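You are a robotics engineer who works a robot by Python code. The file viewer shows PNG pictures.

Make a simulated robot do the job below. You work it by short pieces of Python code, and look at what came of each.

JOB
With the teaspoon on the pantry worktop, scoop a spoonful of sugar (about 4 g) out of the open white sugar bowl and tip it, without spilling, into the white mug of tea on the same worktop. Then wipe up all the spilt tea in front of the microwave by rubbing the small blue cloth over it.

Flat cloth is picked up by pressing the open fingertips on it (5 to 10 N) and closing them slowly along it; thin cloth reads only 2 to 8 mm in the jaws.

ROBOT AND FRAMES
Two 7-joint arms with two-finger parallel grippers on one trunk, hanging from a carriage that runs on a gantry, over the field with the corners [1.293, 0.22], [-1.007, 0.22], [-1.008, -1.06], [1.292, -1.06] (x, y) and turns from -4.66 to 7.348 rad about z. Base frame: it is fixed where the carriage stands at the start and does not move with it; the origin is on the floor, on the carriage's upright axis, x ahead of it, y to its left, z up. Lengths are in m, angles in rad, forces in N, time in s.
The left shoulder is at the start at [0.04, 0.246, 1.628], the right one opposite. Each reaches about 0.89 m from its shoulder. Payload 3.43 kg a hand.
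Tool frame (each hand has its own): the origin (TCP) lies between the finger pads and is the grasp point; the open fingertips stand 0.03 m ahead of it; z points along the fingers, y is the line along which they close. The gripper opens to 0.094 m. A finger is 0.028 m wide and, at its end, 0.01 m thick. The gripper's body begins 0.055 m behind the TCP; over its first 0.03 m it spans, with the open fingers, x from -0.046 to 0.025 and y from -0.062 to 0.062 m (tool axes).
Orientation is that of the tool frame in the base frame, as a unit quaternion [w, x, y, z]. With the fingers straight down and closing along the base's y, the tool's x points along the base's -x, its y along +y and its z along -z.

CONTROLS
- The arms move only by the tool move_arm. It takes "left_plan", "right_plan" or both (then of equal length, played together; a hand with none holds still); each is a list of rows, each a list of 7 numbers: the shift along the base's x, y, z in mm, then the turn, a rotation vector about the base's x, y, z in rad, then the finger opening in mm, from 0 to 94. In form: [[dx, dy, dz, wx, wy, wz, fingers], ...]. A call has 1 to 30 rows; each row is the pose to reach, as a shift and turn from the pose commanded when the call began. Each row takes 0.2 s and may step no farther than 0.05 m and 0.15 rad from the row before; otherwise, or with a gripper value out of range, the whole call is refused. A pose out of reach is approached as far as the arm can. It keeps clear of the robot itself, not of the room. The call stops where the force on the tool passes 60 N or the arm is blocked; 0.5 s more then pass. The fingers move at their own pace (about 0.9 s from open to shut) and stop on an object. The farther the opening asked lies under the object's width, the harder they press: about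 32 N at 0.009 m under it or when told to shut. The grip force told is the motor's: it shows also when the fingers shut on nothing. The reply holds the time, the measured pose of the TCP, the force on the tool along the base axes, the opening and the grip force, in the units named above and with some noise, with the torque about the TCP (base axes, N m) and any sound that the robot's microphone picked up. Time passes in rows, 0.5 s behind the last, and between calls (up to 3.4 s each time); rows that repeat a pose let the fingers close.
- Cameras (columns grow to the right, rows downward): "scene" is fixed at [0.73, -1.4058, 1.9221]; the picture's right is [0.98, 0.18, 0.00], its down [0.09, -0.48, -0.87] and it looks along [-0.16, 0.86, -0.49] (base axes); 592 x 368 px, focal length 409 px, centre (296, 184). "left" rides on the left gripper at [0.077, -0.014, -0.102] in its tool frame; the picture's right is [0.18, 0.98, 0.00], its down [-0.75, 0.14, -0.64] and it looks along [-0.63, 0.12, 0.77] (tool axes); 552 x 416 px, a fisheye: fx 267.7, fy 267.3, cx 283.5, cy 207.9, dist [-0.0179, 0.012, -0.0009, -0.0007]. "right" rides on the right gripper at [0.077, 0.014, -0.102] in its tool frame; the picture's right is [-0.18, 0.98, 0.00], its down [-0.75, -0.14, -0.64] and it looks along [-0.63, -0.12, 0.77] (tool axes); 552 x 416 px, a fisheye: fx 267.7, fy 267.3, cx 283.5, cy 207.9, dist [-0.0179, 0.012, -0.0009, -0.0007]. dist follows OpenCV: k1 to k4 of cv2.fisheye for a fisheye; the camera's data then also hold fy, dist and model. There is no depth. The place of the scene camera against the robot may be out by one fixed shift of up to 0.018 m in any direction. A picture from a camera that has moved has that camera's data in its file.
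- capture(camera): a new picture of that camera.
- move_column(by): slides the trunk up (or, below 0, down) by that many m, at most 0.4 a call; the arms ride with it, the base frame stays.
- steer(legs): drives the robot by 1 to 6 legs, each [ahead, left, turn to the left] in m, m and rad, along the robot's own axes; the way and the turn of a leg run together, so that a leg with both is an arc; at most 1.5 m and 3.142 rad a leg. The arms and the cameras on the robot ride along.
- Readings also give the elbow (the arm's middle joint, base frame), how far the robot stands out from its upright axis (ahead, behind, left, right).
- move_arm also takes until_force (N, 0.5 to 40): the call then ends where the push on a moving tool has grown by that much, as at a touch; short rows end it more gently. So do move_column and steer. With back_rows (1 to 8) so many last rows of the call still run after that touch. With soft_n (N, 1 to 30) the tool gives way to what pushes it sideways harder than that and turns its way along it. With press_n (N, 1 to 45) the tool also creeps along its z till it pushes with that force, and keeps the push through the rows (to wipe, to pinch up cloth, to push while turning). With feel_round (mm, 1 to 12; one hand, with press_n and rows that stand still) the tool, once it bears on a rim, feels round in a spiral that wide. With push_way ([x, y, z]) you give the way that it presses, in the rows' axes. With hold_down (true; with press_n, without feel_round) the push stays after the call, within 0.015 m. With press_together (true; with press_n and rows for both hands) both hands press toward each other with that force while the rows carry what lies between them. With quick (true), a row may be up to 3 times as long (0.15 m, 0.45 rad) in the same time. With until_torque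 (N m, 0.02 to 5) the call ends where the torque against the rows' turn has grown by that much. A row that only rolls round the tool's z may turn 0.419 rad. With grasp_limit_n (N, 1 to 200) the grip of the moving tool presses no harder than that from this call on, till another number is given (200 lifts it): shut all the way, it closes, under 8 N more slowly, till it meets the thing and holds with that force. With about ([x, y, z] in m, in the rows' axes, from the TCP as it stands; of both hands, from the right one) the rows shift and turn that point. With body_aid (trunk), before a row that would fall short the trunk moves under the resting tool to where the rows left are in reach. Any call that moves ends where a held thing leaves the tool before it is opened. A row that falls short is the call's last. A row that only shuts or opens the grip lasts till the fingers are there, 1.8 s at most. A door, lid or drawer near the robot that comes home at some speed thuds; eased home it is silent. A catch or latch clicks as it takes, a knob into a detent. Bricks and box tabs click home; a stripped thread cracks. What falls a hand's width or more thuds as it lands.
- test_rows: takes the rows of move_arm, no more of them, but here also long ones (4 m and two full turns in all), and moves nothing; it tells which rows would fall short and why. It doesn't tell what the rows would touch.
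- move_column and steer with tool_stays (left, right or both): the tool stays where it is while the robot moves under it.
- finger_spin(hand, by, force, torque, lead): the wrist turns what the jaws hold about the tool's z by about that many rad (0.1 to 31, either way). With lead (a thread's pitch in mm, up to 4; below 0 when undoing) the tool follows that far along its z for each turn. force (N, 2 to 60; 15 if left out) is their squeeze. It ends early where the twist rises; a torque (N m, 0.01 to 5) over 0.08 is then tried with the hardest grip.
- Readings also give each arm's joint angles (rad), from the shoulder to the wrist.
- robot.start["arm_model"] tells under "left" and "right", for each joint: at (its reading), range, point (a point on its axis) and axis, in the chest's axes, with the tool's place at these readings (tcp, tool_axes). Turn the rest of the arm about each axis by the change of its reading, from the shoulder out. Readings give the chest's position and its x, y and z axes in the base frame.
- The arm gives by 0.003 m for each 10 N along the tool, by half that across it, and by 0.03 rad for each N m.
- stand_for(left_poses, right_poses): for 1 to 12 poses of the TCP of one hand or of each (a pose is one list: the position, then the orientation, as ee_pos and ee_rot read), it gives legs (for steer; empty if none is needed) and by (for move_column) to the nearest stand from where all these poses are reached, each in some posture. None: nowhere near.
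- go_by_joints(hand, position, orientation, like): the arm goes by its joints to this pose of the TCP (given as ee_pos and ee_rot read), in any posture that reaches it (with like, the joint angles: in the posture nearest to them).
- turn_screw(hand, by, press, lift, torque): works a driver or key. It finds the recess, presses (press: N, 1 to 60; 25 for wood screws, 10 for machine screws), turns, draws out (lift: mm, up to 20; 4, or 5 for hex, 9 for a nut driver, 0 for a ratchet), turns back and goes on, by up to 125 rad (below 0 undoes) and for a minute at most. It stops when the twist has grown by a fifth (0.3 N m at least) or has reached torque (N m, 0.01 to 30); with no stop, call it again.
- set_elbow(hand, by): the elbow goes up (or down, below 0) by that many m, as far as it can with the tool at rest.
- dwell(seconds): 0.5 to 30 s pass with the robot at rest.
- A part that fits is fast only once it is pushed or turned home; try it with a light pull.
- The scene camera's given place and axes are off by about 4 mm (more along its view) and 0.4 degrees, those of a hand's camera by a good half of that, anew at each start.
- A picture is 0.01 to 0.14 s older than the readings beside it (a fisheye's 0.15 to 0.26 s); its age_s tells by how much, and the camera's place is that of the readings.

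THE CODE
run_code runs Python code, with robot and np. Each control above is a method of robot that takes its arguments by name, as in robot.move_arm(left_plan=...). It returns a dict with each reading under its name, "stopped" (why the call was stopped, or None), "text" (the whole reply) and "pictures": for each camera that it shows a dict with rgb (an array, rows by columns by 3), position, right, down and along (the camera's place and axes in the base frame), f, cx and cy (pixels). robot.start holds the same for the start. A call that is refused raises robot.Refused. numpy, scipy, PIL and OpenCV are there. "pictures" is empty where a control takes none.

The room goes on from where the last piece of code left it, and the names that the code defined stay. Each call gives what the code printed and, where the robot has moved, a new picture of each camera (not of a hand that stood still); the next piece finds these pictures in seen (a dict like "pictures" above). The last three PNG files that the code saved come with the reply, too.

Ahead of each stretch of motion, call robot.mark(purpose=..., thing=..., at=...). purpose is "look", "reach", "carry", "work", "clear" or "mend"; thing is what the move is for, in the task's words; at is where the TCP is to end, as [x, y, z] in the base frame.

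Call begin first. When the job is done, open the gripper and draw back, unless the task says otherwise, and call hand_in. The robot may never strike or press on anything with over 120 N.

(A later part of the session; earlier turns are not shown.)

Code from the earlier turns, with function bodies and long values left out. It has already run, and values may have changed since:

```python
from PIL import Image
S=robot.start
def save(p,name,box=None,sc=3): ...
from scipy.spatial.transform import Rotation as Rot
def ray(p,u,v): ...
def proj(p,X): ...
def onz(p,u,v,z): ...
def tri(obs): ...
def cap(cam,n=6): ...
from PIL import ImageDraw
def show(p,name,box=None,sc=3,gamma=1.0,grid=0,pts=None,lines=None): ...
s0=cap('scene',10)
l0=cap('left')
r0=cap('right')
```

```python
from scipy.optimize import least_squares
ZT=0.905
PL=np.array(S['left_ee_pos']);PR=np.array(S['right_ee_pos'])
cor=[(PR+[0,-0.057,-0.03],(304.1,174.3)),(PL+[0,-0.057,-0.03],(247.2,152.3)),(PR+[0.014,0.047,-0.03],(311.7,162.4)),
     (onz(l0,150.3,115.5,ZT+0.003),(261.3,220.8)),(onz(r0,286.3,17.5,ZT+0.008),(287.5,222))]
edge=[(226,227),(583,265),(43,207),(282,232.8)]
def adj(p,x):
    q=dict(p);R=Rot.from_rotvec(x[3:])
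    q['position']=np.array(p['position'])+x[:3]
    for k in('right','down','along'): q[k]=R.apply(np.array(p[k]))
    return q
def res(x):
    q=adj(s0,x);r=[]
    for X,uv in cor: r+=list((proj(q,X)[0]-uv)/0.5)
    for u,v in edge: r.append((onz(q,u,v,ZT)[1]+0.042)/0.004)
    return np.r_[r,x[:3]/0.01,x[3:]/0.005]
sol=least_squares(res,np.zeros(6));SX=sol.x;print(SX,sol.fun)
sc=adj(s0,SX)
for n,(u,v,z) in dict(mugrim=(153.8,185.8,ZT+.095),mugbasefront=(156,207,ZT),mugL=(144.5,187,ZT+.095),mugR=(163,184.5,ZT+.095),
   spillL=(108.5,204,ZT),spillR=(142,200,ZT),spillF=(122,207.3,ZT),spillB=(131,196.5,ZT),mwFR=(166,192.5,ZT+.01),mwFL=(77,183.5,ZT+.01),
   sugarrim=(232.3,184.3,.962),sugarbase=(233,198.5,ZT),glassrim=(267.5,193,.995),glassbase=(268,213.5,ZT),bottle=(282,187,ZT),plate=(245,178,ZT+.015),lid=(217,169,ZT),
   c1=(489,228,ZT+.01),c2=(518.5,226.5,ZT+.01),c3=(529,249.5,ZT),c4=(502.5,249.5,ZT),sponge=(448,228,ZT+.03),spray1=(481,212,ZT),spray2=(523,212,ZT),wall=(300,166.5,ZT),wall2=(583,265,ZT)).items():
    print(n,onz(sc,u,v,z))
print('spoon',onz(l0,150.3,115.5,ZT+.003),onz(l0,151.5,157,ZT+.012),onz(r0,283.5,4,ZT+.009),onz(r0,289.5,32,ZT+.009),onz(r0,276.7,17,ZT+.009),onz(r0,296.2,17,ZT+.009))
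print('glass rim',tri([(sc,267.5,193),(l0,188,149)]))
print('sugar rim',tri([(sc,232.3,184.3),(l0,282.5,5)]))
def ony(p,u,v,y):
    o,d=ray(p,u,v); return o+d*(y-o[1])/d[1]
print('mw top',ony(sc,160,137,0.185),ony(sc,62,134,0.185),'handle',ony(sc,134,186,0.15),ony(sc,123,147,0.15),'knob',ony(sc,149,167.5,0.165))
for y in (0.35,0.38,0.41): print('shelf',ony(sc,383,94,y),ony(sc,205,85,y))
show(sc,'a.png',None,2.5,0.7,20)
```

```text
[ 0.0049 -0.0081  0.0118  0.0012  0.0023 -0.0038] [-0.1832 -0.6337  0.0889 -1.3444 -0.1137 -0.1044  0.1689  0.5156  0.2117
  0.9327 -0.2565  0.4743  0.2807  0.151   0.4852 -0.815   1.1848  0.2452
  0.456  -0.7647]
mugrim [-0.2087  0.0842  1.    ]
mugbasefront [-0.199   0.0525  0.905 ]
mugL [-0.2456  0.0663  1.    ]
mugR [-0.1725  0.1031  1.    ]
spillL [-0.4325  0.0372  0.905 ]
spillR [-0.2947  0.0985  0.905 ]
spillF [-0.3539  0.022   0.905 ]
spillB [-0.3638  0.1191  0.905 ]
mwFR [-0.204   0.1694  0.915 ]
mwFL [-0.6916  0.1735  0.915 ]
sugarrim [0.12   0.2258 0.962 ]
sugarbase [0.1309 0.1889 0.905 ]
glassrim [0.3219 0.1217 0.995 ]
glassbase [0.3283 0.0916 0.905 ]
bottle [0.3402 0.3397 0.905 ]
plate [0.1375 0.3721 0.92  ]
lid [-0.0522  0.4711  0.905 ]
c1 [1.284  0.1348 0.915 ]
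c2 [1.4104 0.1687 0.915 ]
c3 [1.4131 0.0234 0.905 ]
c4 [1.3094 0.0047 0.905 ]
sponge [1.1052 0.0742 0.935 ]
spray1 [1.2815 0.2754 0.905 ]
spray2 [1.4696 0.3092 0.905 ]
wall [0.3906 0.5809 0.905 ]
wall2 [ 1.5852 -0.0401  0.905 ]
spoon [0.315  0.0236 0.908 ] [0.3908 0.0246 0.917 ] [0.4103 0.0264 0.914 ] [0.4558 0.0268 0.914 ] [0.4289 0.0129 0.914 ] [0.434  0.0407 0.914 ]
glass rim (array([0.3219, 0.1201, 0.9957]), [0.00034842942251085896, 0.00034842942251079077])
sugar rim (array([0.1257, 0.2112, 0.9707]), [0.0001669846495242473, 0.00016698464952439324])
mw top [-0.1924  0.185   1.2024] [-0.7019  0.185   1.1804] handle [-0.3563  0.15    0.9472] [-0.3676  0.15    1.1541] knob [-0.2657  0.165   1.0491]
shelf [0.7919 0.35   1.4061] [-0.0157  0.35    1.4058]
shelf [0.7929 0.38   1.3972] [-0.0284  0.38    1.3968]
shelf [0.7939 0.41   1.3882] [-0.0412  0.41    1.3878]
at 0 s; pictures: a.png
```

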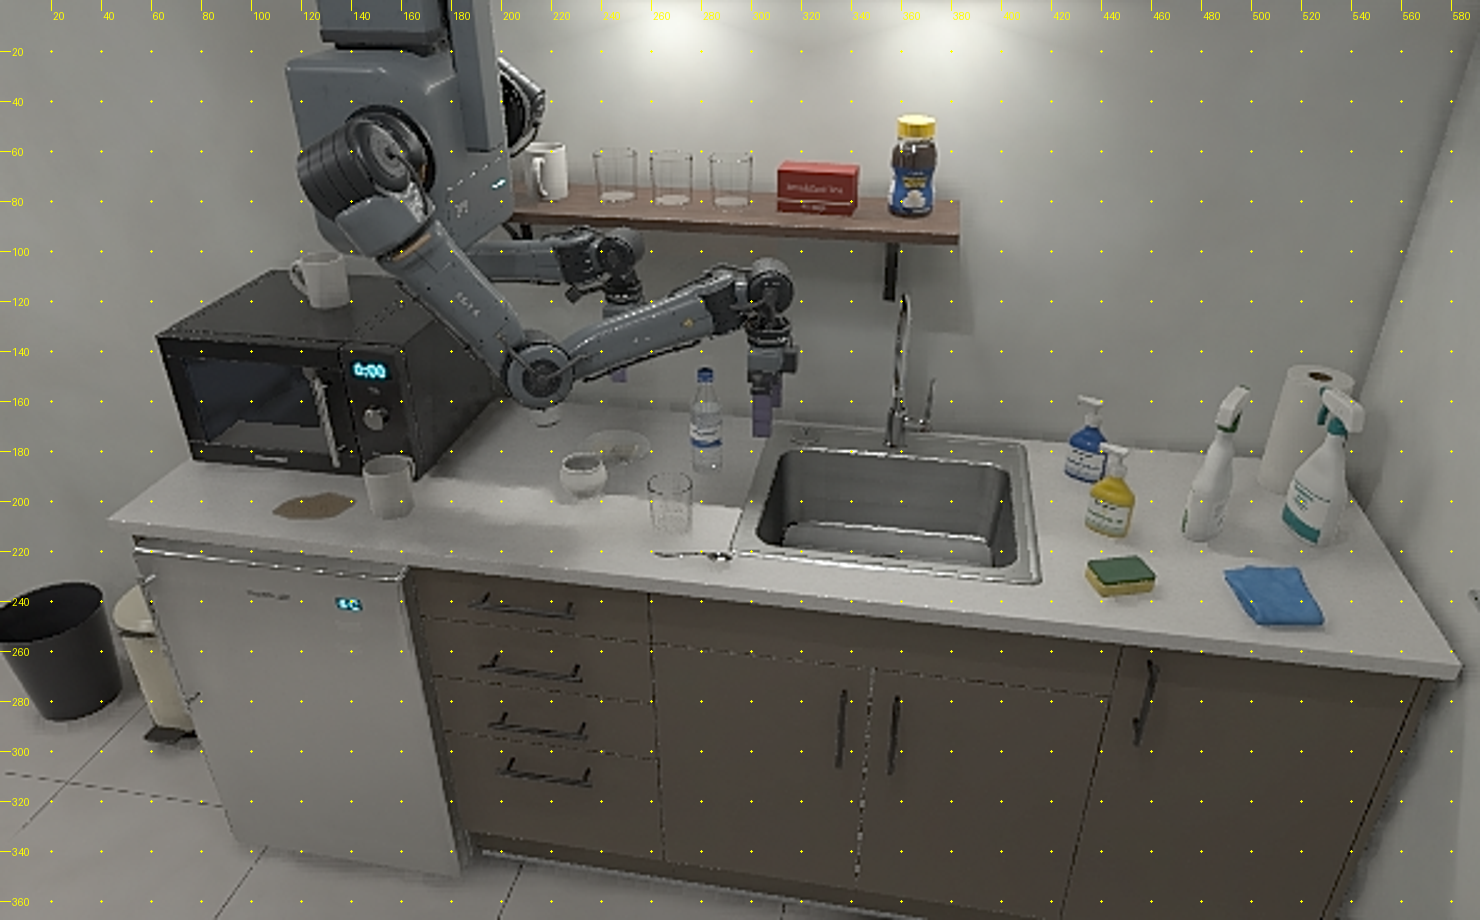

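```python
AM=S['arm_model']
def fk(h,q,allp=False):
    m=AM[h];R=np.eye(3);t=np.zeros(3);pts=[]
    for i in range(7):
        a=np.array(m['axis'][i]);a=a/np.linalg.norm(a);p=np.array(m['point'][i])
        pts.append(R@p+t)
        Ri=Rot.from_rotvec(a*(q[i]-m['at'][i])).as_matrix()
        t=R@(p-Ri@p)+t;R=R@Ri
    P=R@np.array(m['tcp'])+t;Rt=R@np.array(m['tool_axes']).T
    return (P,Rt,pts) if allp else (P,Rt)
def Rz(a): return Rot.from_rotvec([0,0,a]).as_matrix()
def Ry(a): return Rot.from_rotvec([0,a,0]).as_matrix()
def Rx(a): return Rot.from_rotvec([a,0,0]).as_matrix()
def ik(h,P,R,stand,q0):
    C=np.array(stand[:3]);Rc=Rz(stand[3]);Pl=Rc.T@(P-C);Rl=Rc.T@R
    lo,hi=np.array(AM[h]['range']).T;mid=(lo+hi)/2;hw=(hi-lo)/2
    def f(q):
        p,r=fk(h,q)
        return np.r_[(p-Pl)*1000,Rot.from_matrix(r@Rl.T).as_rotvec()*200,(q-q0)*0.5,((q-mid)/hw)**5*0.5]
    s=least_squares(f,np.clip(q0,lo+.01,hi-.01),bounds=(lo,hi))
    el=C+Rc@fk(h,s.x,True)[2][3]
    return s.x,np.linalg.norm(s.fun[:6]),el
D=np.radians
LEAN=D(25)
def Rsp(yaw,pitch=0,roll=0): return Rz(D(yaw))@Ry(D(pitch))@Rx(D(roll))
def Rg(a):
    z=np.array([np.sin(a),0,-np.cos(a)]);x=np.array([np.cos(a),0,np.sin(a)]);return np.stack([x,np.cross(z,x),z],1)
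RG=Rg(LEAN); OFF=np.array([-0.095,0,0.025])
def tp(B,*a): R=Rsp(*a); return np.array(B)+R@OFF,R@RG
for stand,yw,yw2 in (((0.08,-0.35,1.628,D(90)),55,55),((0.08,-0.33,1.52,D(90)),55,55),((0.05,-0.30,1.55,D(90)),60,60),((0.0,-0.25,1.628,D(90)),60,60)):
    q=np.array(AM['right']['at']);print(stand)
    seq=[('pre',tp([.433,.027,1.05],0)),('grasp',tp([.433,.027,.914],0)),('over',tp([.125,.211,1.03],yw,30)),('in',tp([.125,.211,.94],yw,50)),('out',tp([.125,.211,.99],yw,0)),('mug',tp([-.209,.085,1.02],yw2,0)),('tip',tp([-.209,.085,1.01],yw2,15,50)),('tip',tp([-.209,.085,1.01],yw2,15,100))]
    q[6]-=1.5
    for n,(P,R) in seq:
        q,e,el=ik('right',P,R,stand,q);print('  ',n,q.round(2),round(e,2),el.round(2),R[:,2].round(2))
show(l0,'a.png',(240,0,330,50),14,0.8)
show(s0,'b.png',(218,175,248,203),36,0.8)
```

```text
(0.08, -0.35, 1.628, np.float64(1.5707963267948966))
   pre [ 0.07  0.45 -0.72  1.67  0.35 -1.72 -1.23] 0.0 [ 0.45 -0.26  1.32] [ 0.42  0.   -0.91]
   grasp [ 0.12  0.26 -0.71  1.14  0.28 -1.33 -1.17] 0.0 [ 0.39 -0.25  1.3 ] [ 0.42  0.   -0.91]
   over [ 0.4  -0.21 -0.3   1.08 -0.33 -1.57 -1.84] 0.0 [ 0.25 -0.16  1.34] [-0.05 -0.07 -1.  ]
   in [ 0.81 -0.27  0.15  0.18 -0.   -1.27 -2.39] 13.49 [ 0.24 -0.05  1.43] [-0.24 -0.35 -0.91]
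   out [ 0.37 -0.2  -0.94  0.83  0.62 -1.12 -2.16] 0.0 [ 0.23 -0.18  1.33] [ 0.24  0.35 -0.91]
   mug [ 0.48 -0.4  -1.47  0.85 -0.08 -1.15 -1.02] 109.0 [ 0.17 -0.17  1.36] [ 0.24  0.35 -0.91]
   tip [ 0.47 -0.4  -1.76  0.72  0.28 -0.65 -0.58] 18.32 [ 0.17 -0.18  1.36] [-0.42  0.61 -0.67]
   tip [ 0.03 -0.4  -1.    0.6   0.4   0.51 -1.2 ] 83.84 [ 0.17 -0.29  1.33] [-0.47  0.88  0.04]
(0.08, -0.33, 1.52, np.float64(1.5707963267948966))
   pre [ 0.03  0.52 -0.62  2.02  0.21 -2.   -1.15] 0.0 [ 0.48 -0.26  1.22] [ 0.42  0.   -0.91]
   grasp [ 0.02  0.45 -0.7   1.64  0.21 -1.65 -1.09] 0.0 [ 0.45 -0.26  1.21] [ 0.42  0.   -0.91]
   over [ 0.32 -0.23 -0.36  1.46 -0.05 -1.89 -2.06] 0.0 [ 0.24 -0.16  1.22] [-0.05 -0.07 -1.  ]
   in [ 0.5  -0.34  0.05  0.99 -0.09 -1.82 -2.27] 0.0 [ 0.21 -0.11  1.25] [-0.24 -0.35 -0.91]
   out [ 0.45  0.08 -1.13  1.4   0.21 -1.59 -1.67] 0.0 [ 0.33 -0.13  1.22] [ 0.24  0.35 -0.91]
   mug [ 0.49 -0.4  -1.42  1.09 -0.08 -1.45 -1.07] 88.83 [ 0.17 -0.14  1.26] [ 0.24  0.35 -0.91]
   tip [ 0.51 -0.33 -1.71  1.11  0.4  -0.99 -0.77] 0.0 [ 0.19 -0.14  1.25] [-0.42  0.61 -0.67]
   tip [-0.01 -0.4  -1.23  0.78  0.71  0.38 -1.11] 37.02 [ 0.17 -0.28  1.22] [-0.47  0.88  0.04]
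(0.05, -0.3, 1.55, np.float64(1.5707963267948966))
   pre [-0.09  0.6  -0.59  2.04  0.28 -1.89 -1.19] 0.0 [ 0.47 -0.26  1.26] [ 0.42  0.   -0.91]
   grasp [-0.07  0.48 -0.67  1.62  0.27 -1.54 -1.14] 0.0 [ 0.44 -0.26  1.24] [ 0.42  0.   -0.91]
   over [ 0.19 -0.17 -0.35  1.58 -0.07 -1.88 -2.17] 0.0 [ 0.23 -0.17  1.23] [-0.04 -0.08 -1.  ]
   in [ 0.39 -0.3   0.04  1.08 -0.12 -1.83 -2.37] 0.0 [ 0.2  -0.11  1.26] [-0.21 -0.37 -0.91]
   out [ 0.36  0.21 -1.18  1.52  0.3  -1.51 -1.78] 0.0 [ 0.34 -0.13  1.24] [ 0.21  0.37 -0.91]
   mug [ 0.45 -0.4  -1.49  1.06 -0.04 -1.48 -1.13] 56.92 [ 0.14 -0.13  1.28] [ 0.21  0.37 -0.91]
   tip [ 0.43 -0.19 -1.72  1.25  0.48 -0.92 -0.92] 0.0 [ 0.2  -0.13  1.25] [-0.47  0.57 -0.67]
   tip [-0.12 -0.4  -1.    0.72  0.48  0.66 -1.3 ] 12.7 [ 0.14 -0.28  1.25] [-0.55  0.84  0.04]
(0.0, -0.25, 1.628, np.float64(1.5707963267948966))
   pre [-0.29  0.64 -0.55  1.92  0.43 -1.61 -1.3 ] 0.0 [ 0.43 -0.27  1.35] [ 0.42  0.   -0.91]
   grasp [-0.2   0.43 -0.57  1.42  0.35 -1.26 -1.26] 0.0 [ 0.37 -0.25  1.31] [ 0.42  0.   -0.91]
   over [ 0.   -0.09 -0.27  1.62 -0.17 -1.71 -2.18] 0.0 [ 0.21 -0.18  1.29] [-0.04 -0.08 -1.  ]
   in [ 0.26 -0.22  0.12  1.07 -0.29 -1.7  -2.34] 0.0 [ 0.17 -0.1   1.32] [-0.21 -0.37 -0.91]
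   out [ 0.19  0.27 -1.19  1.45  0.58 -1.29 -2.  ] 0.01 [ 0.31 -0.13  1.3 ] [ 0.21  0.37 -0.91]
   mug [ 0.36 -0.4  -1.61  0.91  0.02 -1.42 -1.07] 31.11 [ 0.09 -0.11  1.35] [ 0.21  0.37 -0.91]
   tip [ 0.32 -0.11 -1.83  1.18  0.62 -0.76 -0.93] 0.0 [ 0.18 -0.11  1.31] [-0.47  0.57 -0.67]
   tip [-0.16 -0.4  -0.68  0.5   0.08  0.96 -1.61] 16.58 [ 0.1  -0.24  1.32] [-0.55  0.84  0.04]
at 0 s; pictures: a.png, b.png
```

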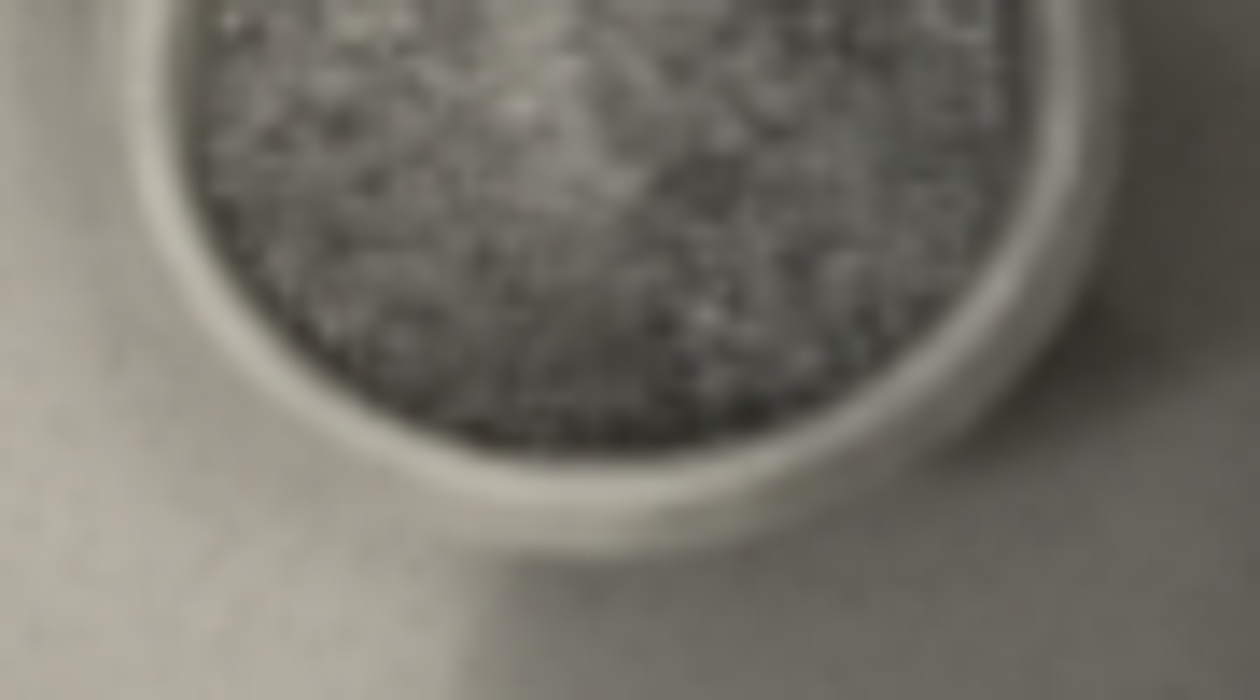

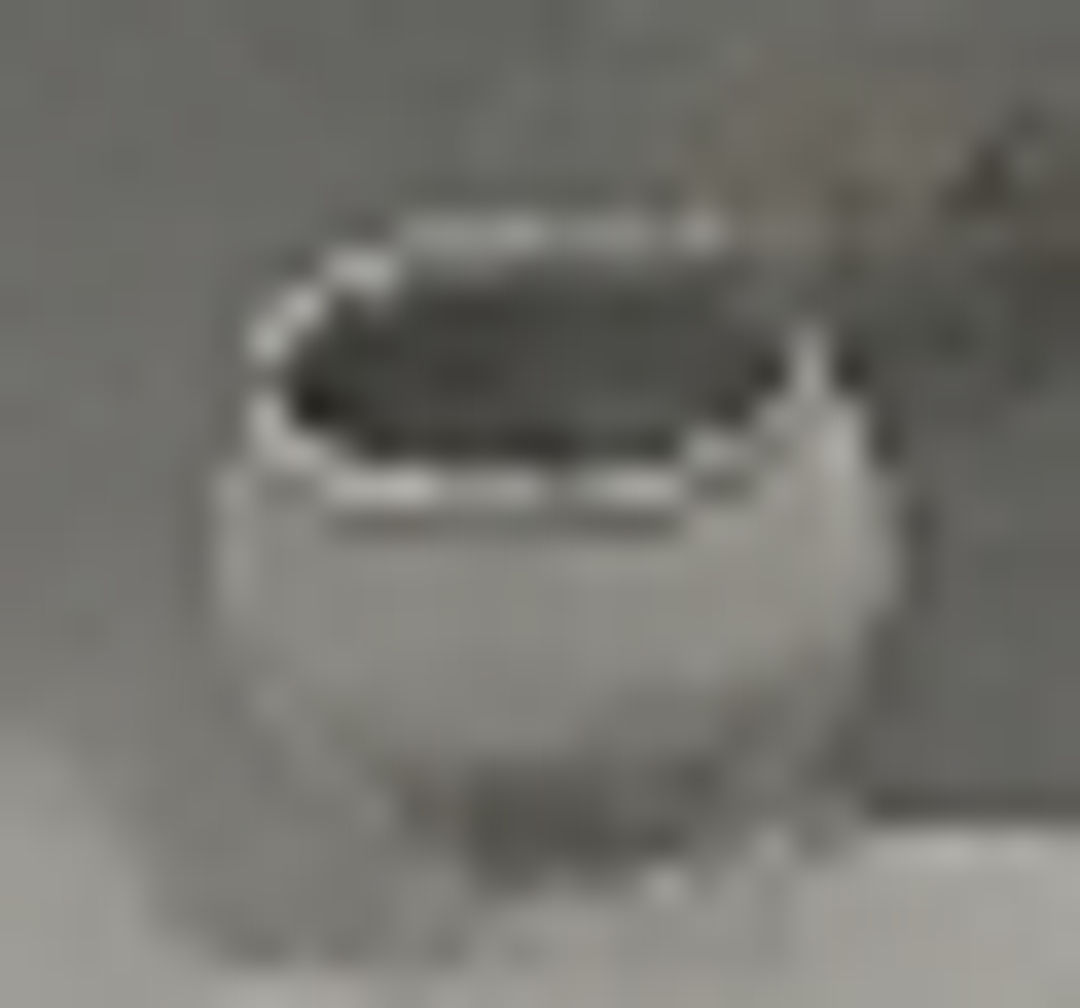

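```python
def margin(h,q):
    lo,hi=np.array(AM[h]['range']).T; return np.minimum(q-lo,hi-q).min()
import itertools
out=[]
for sx,sy,sz,hd,yw,yw2 in itertools.product((-0.05,-0.12,-0.2),(-0.26,-0.33),(1.628,1.55),(90,105),(50,),(55,80)):
    stand=(sx,sy,sz,D(hd))
    q=np.array(AM['right']['at']);q[6]-=1.5
    seq=[('pre',tp([.433,.027,1.05],0)),('grasp',tp([.433,.027,.914],0)),('in',tp([.125,.211,.94],yw,50)),('out',tp([.125,.211,.99],yw,0)),('mug',tp([-.209,.085,1.02],yw2,0)),('tip',tp([-.209,.085,1.01],yw2,15,50)),('tip',tp([-.209,.085,1.01],yw2,15,100))]
    ms=[];es=[]
    for n,(P,R) in seq:
        q,e,el=ik('right',P,R,stand,q);ms.append(margin('right',q));es.append(e)
    out.append((min(ms),max(es),sx,sy,sz,hd,yw,yw2,np.round(ms,2)))
for o in sorted(out,key=lambda o:(-o[0]+o[1]))[:20]: print(np.round(o[:8],3),o[8])
```

```text
[ 0.43   0.004 -0.2   -0.33   1.628 90.    50.    80.   ] [0.62 0.77 0.43 0.73 0.62 0.84 0.71]
[ 0.395  0.008 -0.2   -0.33   1.628 90.    50.    55.   ] [0.62 0.77 0.43 0.73 0.39 0.79 0.4 ]
[ 0.388  0.005 -0.12  -0.33   1.628 90.    50.    80.   ] [0.52 0.75 0.39 0.69 0.4  0.77 0.53]
[  0.308   0.006  -0.05   -0.33    1.628 105.     50.     80.   ] [0.49 0.71 0.31 0.7  0.35 0.74 0.44]
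[  0.285   0.005  -0.12   -0.33    1.628 105.     50.     80.   ] [0.58 0.68 0.28 0.77 0.55 0.83 0.61]
[  0.282   0.007  -0.2    -0.33    1.628 105.     50.     80.   ] [0.64 0.69 0.28 0.75 0.59 0.73 0.78]
[  0.282   0.01   -0.2    -0.33    1.628 105.     50.     55.   ] [0.64 0.69 0.28 0.75 0.4  0.74 0.42]
[ 0.267  0.006 -0.12  -0.26   1.628 90.    50.    80.   ] [0.56 0.77 0.27 0.76 0.4  0.84 0.59]
[ 0.265  0.006 -0.2   -0.26   1.628 90.    50.    80.   ] [0.65 0.75 0.27 0.78 0.57 0.74 0.77]
[ 0.265  0.01  -0.2   -0.26   1.628 90.    50.    55.   ] [0.65 0.75 0.27 0.78 0.39 0.72 0.41]
[ 0.201  0.006 -0.05  -0.26   1.628 90.    50.    80.   ] [0.47 0.81 0.2  0.67 0.21 0.65 0.4 ]
[  0.193   0.007  -0.05   -0.26    1.628 105.     50.     80.   ] [0.45 0.66 0.19 0.59 0.3  0.76 0.44]
[ 0.188  0.006 -0.05  -0.33   1.628 90.    50.    80.   ] [0.44 0.75 0.3  0.6  0.19 0.58 0.34]
[  0.194   0.013  -0.12   -0.33    1.628 105.     50.     55.   ] [0.58 0.68 0.28 0.77 0.32 0.7  0.19]
[ 0.176  0.004 -0.05  -0.33   1.55  90.    50.    80.   ] [0.24 0.59 0.18 0.51 0.26 0.64 0.53]
[ 0.17   0.014 -0.12  -0.26   1.628 90.    50.    55.   ] [0.56 0.77 0.27 0.76 0.17 0.59 0.18]
[  0.157   0.016  -0.12   -0.26    1.628 105.     50.     55.   ] [0.46 0.62 0.22 0.61 0.27 0.49 0.16]
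[ 0.141  0.005 -0.12  -0.33   1.55  90.    50.    80.   ] [0.33 0.67 0.14 0.57 0.41 0.69 0.71]
[ 0.141  0.006 -0.12  -0.33   1.55  90.    50.    55.   ] [0.33 0.67 0.14 0.57 0.23 0.64 0.41]
[ 0.144  0.013 -0.12  -0.33   1.628 90.    50.    55.   ] [0.52 0.75 0.39 0.69 0.14 0.57 0.16]
at 0 s; pictures: none, as the robot has not moved
```

```python
def quat(R):
    q=Rot.from_matrix(R).as_quat(); return [q[3],q[0],q[1],q[2]]
def mat(q): return Rot.from_quat([q[1],q[2],q[3],q[0]]).as_matrix()
def pose(PR_): return [float(x) for x in list(PR_[0])+quat(PR_[1])]
r=robot.stand_for(right_poses=[pose(tp([.433,.027,.914],0)),pose(tp([.125,.211,.94],50,50)),pose(tp([.125,.211,.99],50,0)),pose(tp([-.209,.085,1.02],80,0)),pose(tp([-.209,.085,1.01],80,15,100))])
print(r)
r=robot.stand_for(right_poses=[[0.074,0.165,1.23]+quat(Rz(D(90))@mat([0,0,1,0]))],left_poses=[[-0.75,-0.127,1.2]+quat(Rz(D(90))@mat([0,0,1,0]))])
print(r)
```

```text
{'stopped': None, 'text': 'legs: [[0.0, 0.15, 0.0]]\nby: -0.1', 'legs': [[0.0, 0.15, 0.0]], 'by': -0.1, 'pictures': {}}
{'stopped': None, 'text': 'legs: [[-0.3, 0.0, 0.0], [0.0, 0.0, 0.524]]\nby: 0.0', 'legs': [[-0.3, 0.0, 0.0], [0.0, 0.0, 0.524]], 'by': 0.0, 'pictures': {}}
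at 0 s; pictures: scene
```

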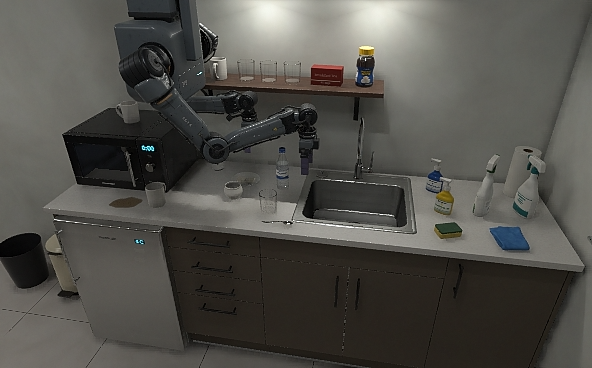

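```python
def arc(dx,dy,th):
    M=np.array([[np.sin(th),-(1-np.cos(th))],[1-np.cos(th),np.sin(th)]])/th
    return np.linalg.solve(M,[dx,dy])
a=arc(0.08,-0.33,D(90));print(a)
robot.mark(purpose='reach',thing='teaspoon',at=[0.335,0.024,0.94])
r=robot.steer(legs=[[float(a[0]/2),float(a[1]/2),float(D(45))]])
print(r['text'])
l1=cap('left');r1=cap('right');s1=adj(cap('scene'),SX)
```

```text
[-0.1963 -0.322 ]
time_s: 2.5
left_ee_pos: [-0.0359, 0.1465, 1.1985]
left_ee_rot: [0.0, -0.385, 0.923, 0.001]
left_force: [0.0, -0.3, 0.3]
left_moment: [-0.01, 0.04, 0.0]
left_finger_gap: 0.0939
left_finger_force: 0.0
left_joint angles: [-0.623, 0.126, -0.126, 2.433, 0.124, -1.801, 0.054]
left_elbow: [-0.3211, -0.0687, 1.3375]
right_ee_pos: [0.3299, 0.1987, 1.2311]
right_ee_rot: [0.0, -0.386, 0.923, 0.0]
right_force: [0.5, -0.7, -0.7]
right_moment: [-0.01, -0.01, 0.04]
right_finger_gap: 0.0943
right_finger_force: 0.2
right_joint angles: [0.469, -0.178, -0.569, 1.377, 0.365, -1.885, 0.236]
right_elbow: [0.242, -0.1412, 1.3438]
trunk travel left (down, up): [-0.781, 0.0]
robot x, y, heading: [-0.0283, -0.1739, 0.795]
stands out: [0.562, 0.202, 0.343, 0.313]
chest position: [-0.0282, -0.174, 1.6272]
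chest axes: [[0.7016, 0.7125, 0.0001], [-0.7125, 0.7016, 0.0], [-0.0001, -0.0001, 1.0]]
at 3 s; pictures: scene, right, left
```

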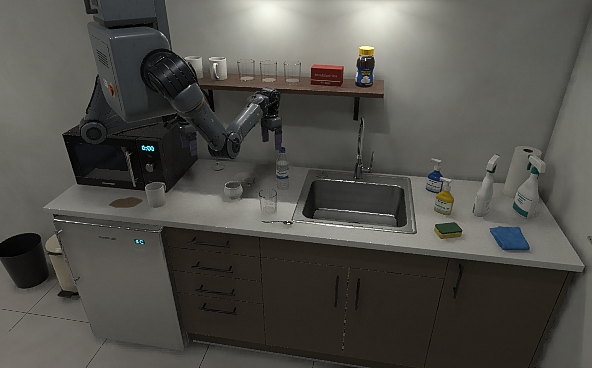

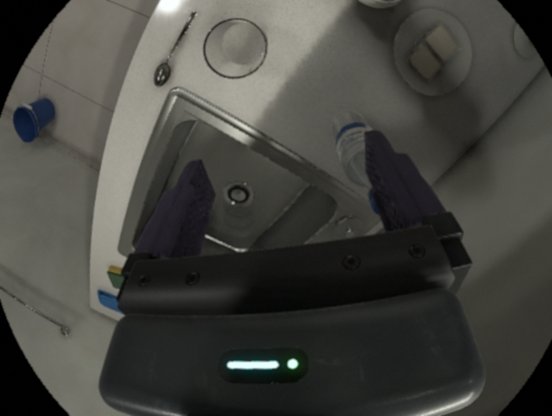

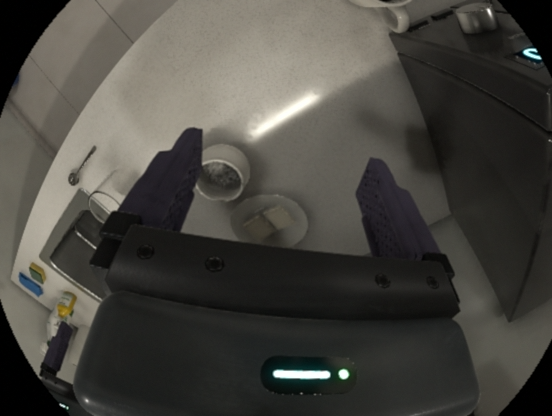

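```python
x,y,hd=r['robot x, y, heading']
d=Rz(-hd)[:2,:2]@np.array([0.10-x,-0.33-y]);a=arc(d[0],d[1],D(90)-hd)
r=robot.steer(legs=[[float(a[0]),float(a[1]),float(D(90)-hd)]])
print(r['text'])
l2=cap('left');r2=cap('right');s2=adj(cap('scene'),SX)
show(r1,'a.png',(130,0,230,100),11,0.8,10)
show(l1,'b.png',(180,130,270,215),12,0.8,10)
show(l1,'c.png',(50,130,120,200),14,0.8,10)
```

```text
time_s: 5.1
left_ee_pos: [-0.138, -0.1119, 1.1974]
left_ee_rot: [0.0, 0.713, -0.701, -0.001]
left_force: [0.0, -0.8, 0.2]
left_moment: [-0.01, 0.01, 0.02]
left_finger_gap: 0.0939
left_finger_force: 0.0
left_joint angles: [-0.623, 0.126, -0.126, 2.433, 0.124, -1.801, 0.054]
left_elbow: [-0.1856, -0.4678, 1.3408]
right_ee_pos: [0.0818, 0.1844, 1.2318]
right_ee_rot: [0.0, 0.713, -0.701, 0.0]
right_force: [-0.1, 0.1, -0.4]
right_moment: [0.0, 0.0, -0.01]
right_finger_gap: 0.0943
right_finger_force: 0.0
right_joint angles: [0.469, -0.178, -0.569, 1.377, 0.365, -1.885, 0.236]
right_elbow: [0.2645, -0.1148, 1.3447]
trunk travel left (down, up): [-0.781, 0.0]
robot x, y, heading: [0.0967, -0.3281, 1.584]
stands out: [0.562, 0.202, 0.343, 0.313]
chest position: [0.0972, -0.3316, 1.6281]
chest axes: [[-0.0161, 0.9999, 0.0001], [-0.9999, -0.0161, 0.0002], [0.0002, -0.0001, 1.0]]
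at 5 s; pictures: scene, right, left, a.png, b.png, c.png
```

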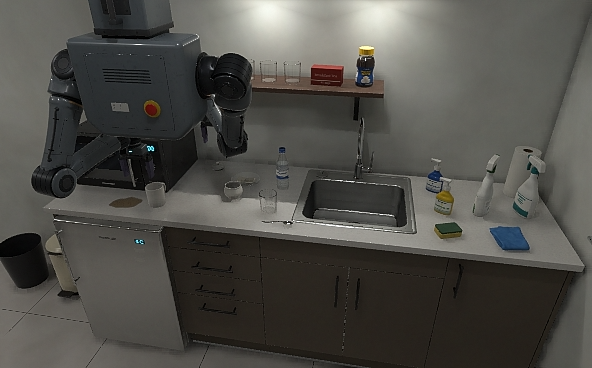

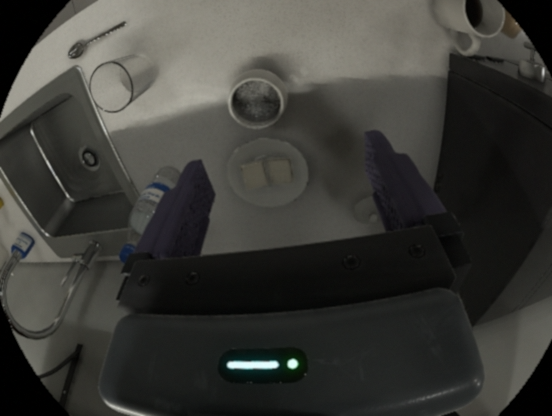

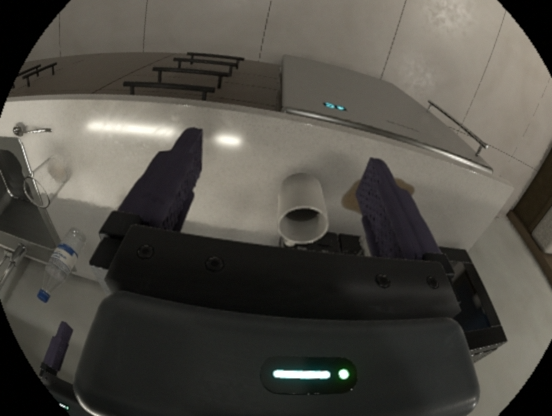

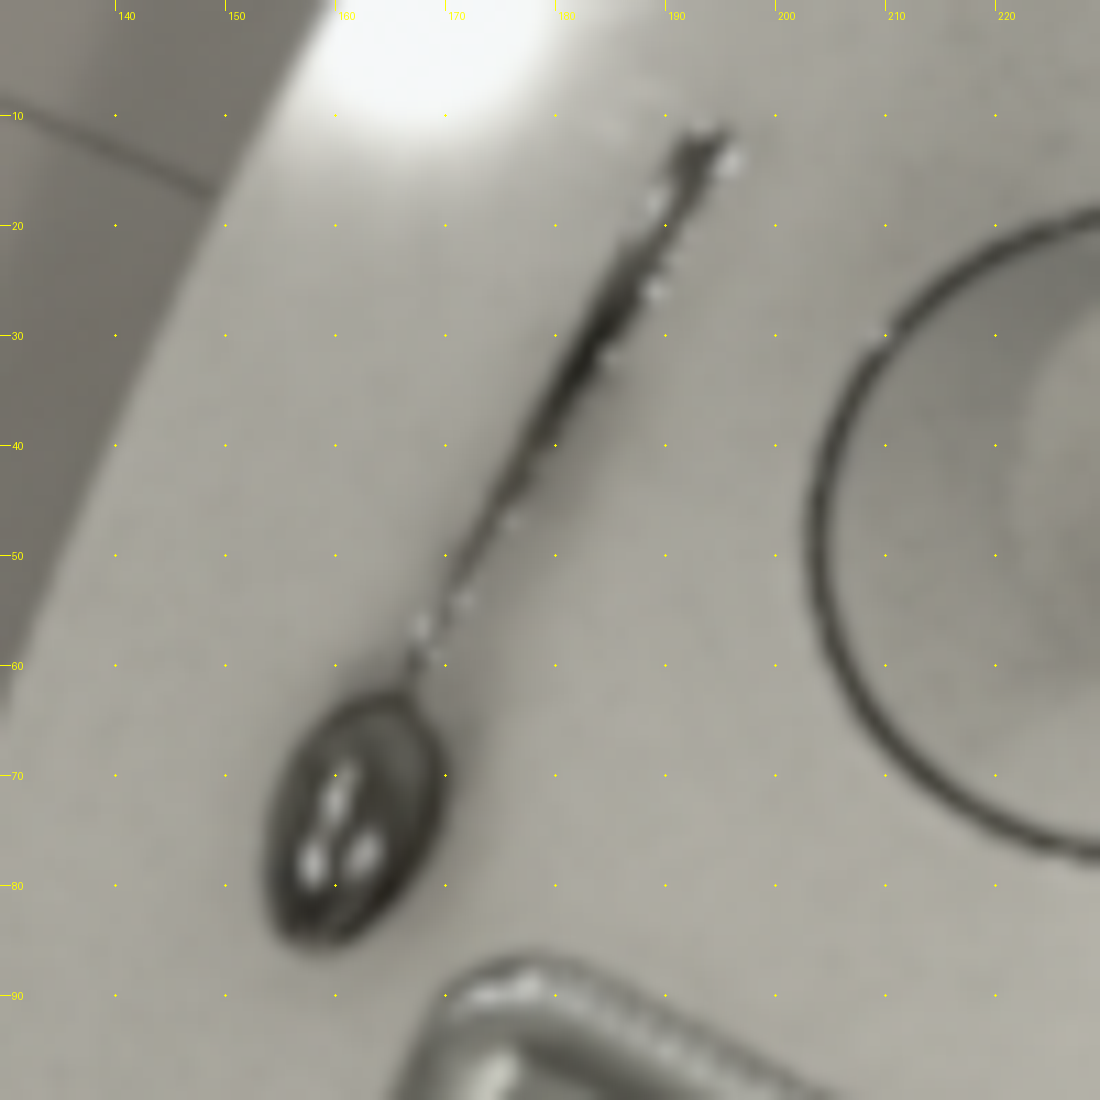

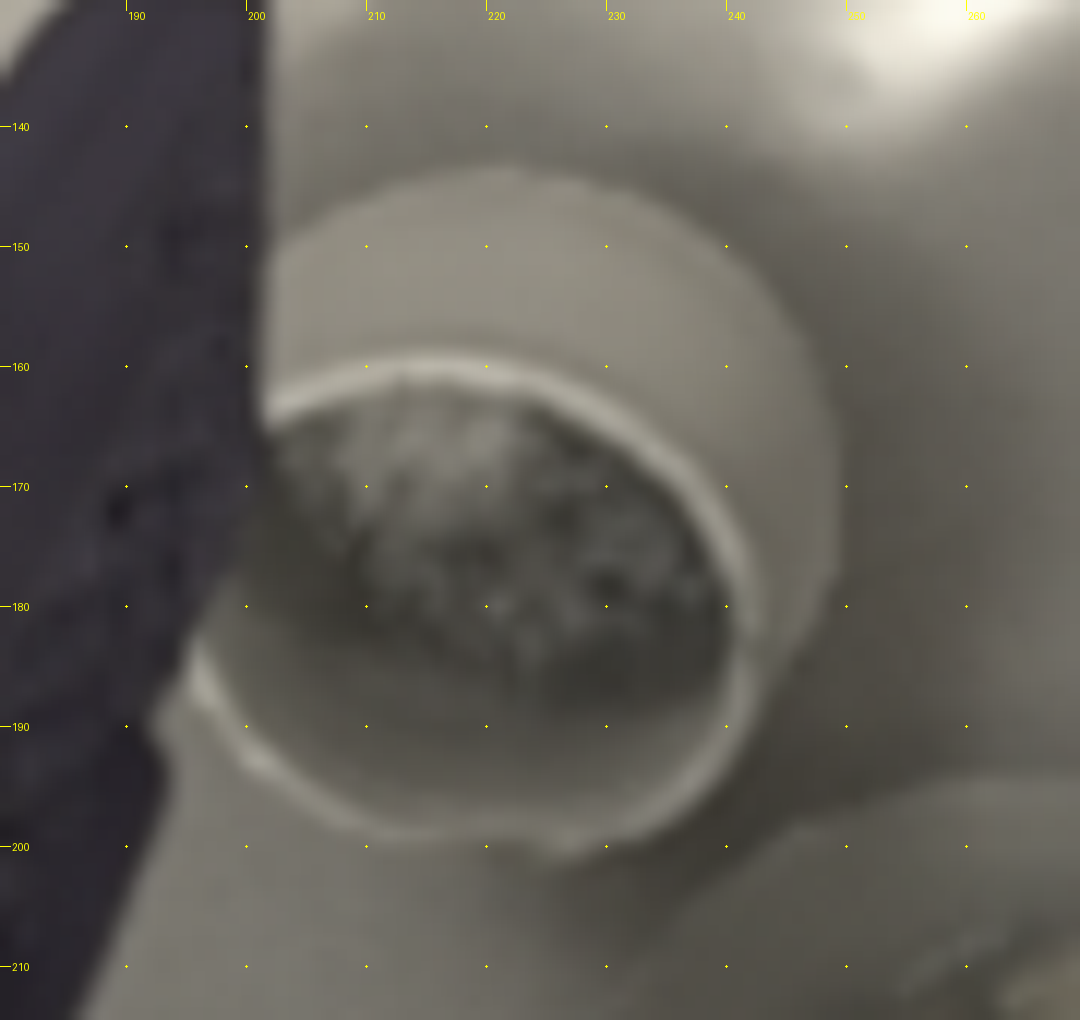

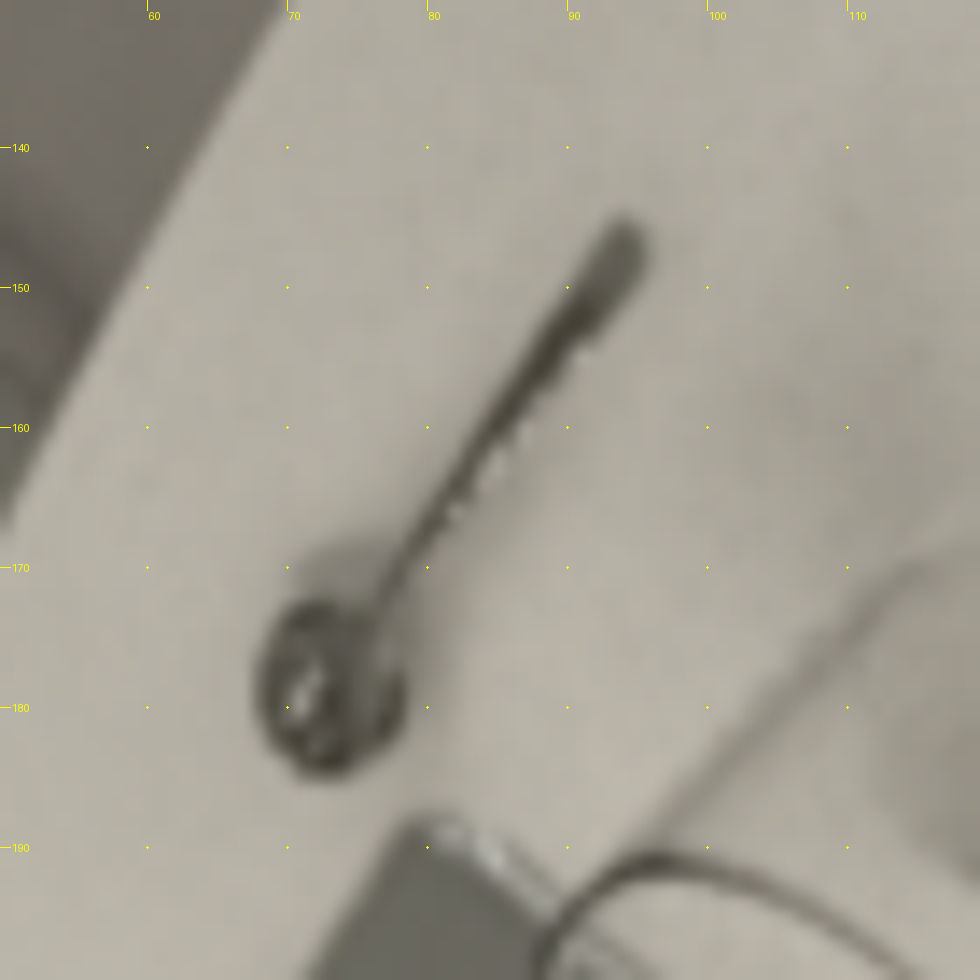

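```python
show(r2,'a.png',(215,55,300,140),13,0.8,10)
show(l2,'b.png',(260,160,430,260),8,0.8,10)
show(r2,'c.png',(420,0,530,80),12,0.7,10)
```

```text
at 5 s; pictures: a.png, b.png, c.png
```

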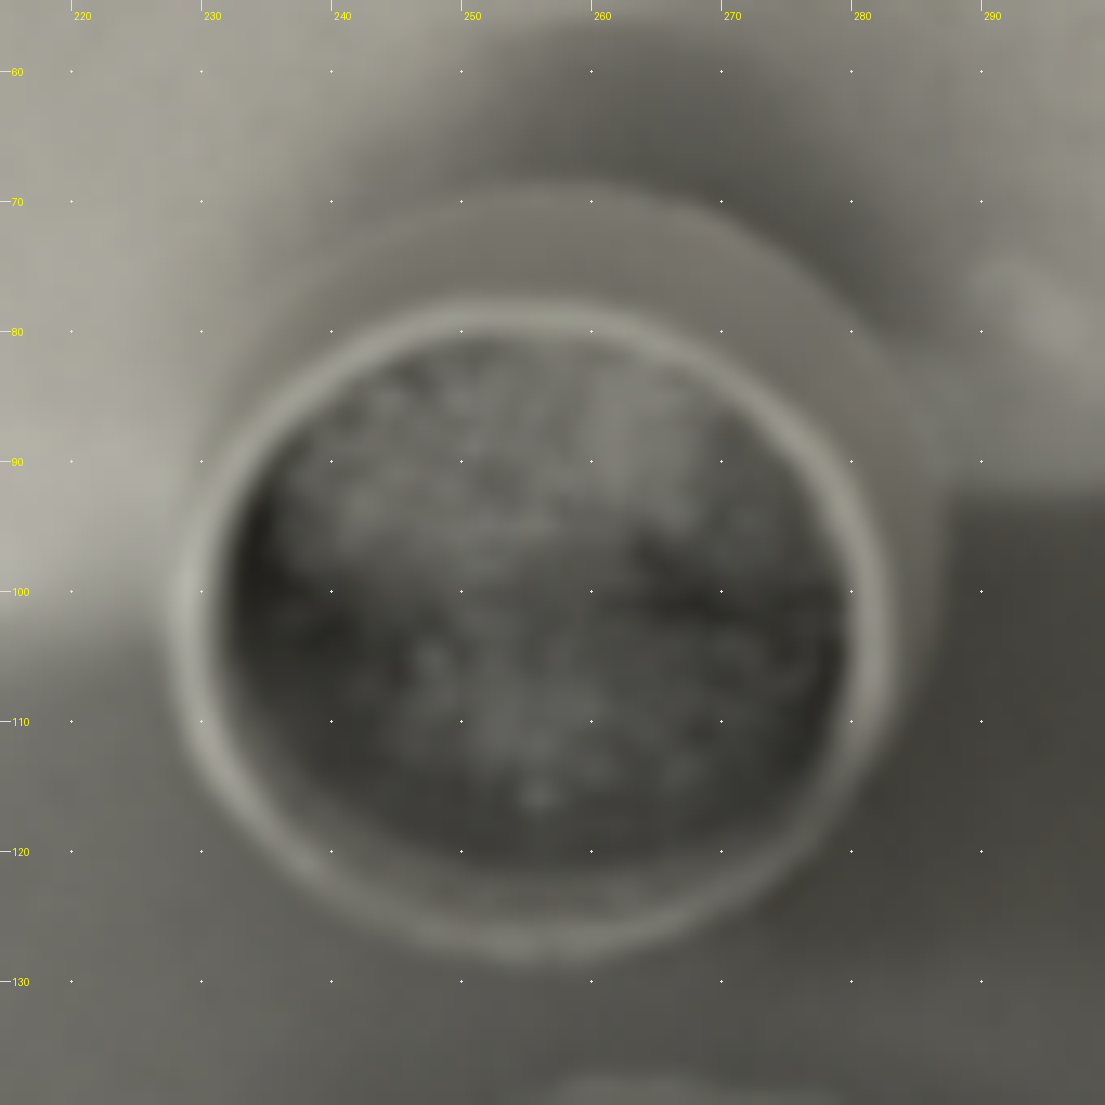

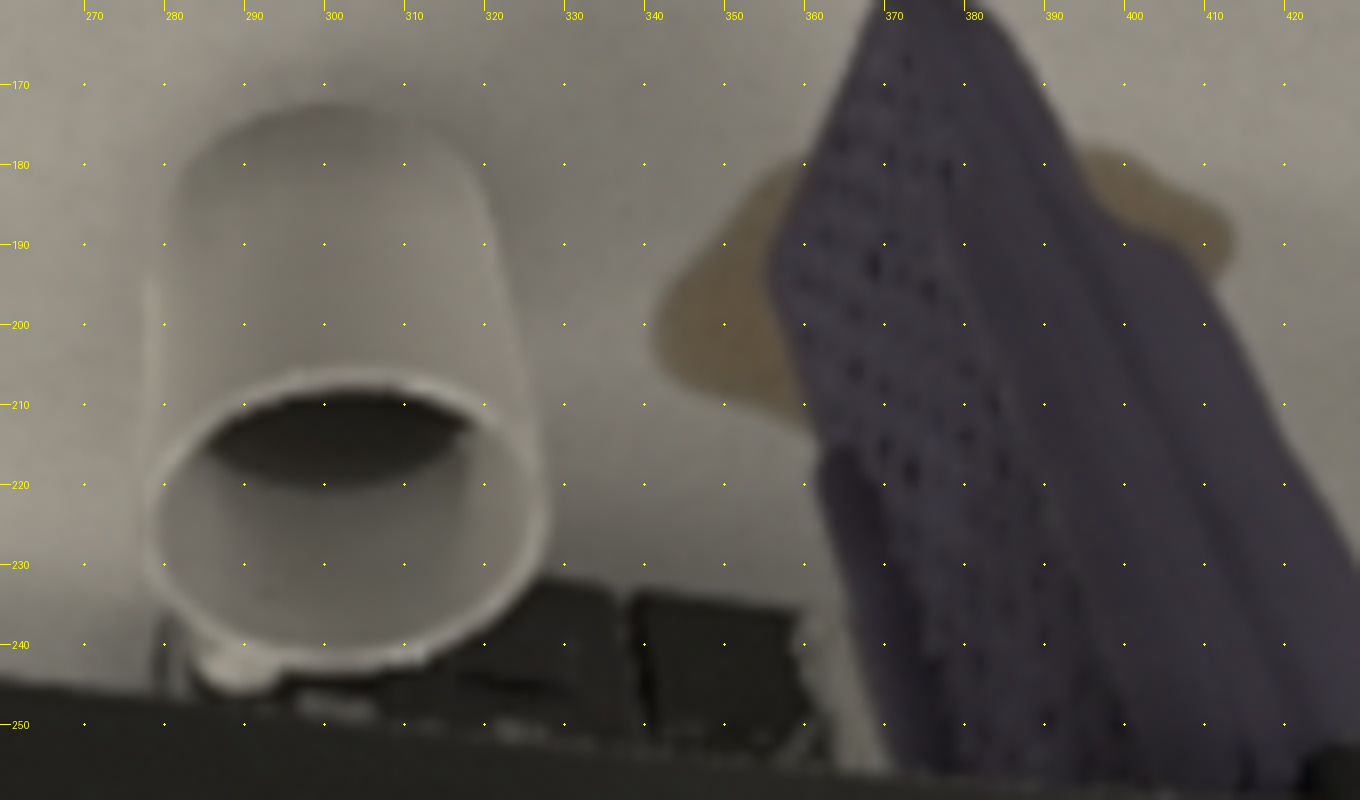

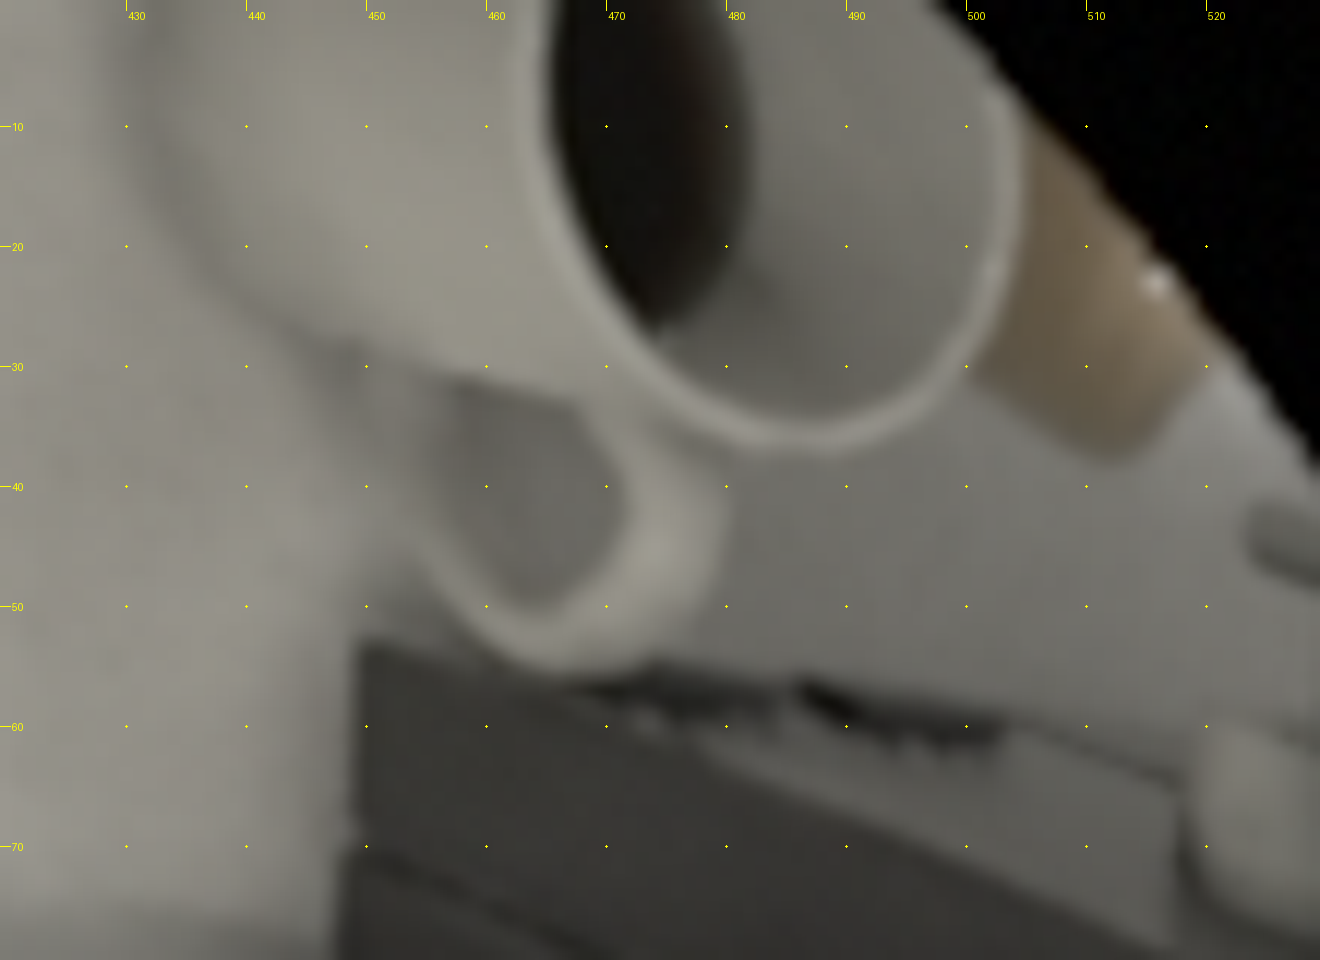

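```python
show(r2,'a.png',(55,5,165,120),10,0.8,10)
show(l2,'b.png',(0,105,80,155),16,0.8,10)
show(l1,'c.png',(335,0,520,70),8,0.7,10)
```

```text
at 5 s; pictures: a.png, b.png, c.png
```

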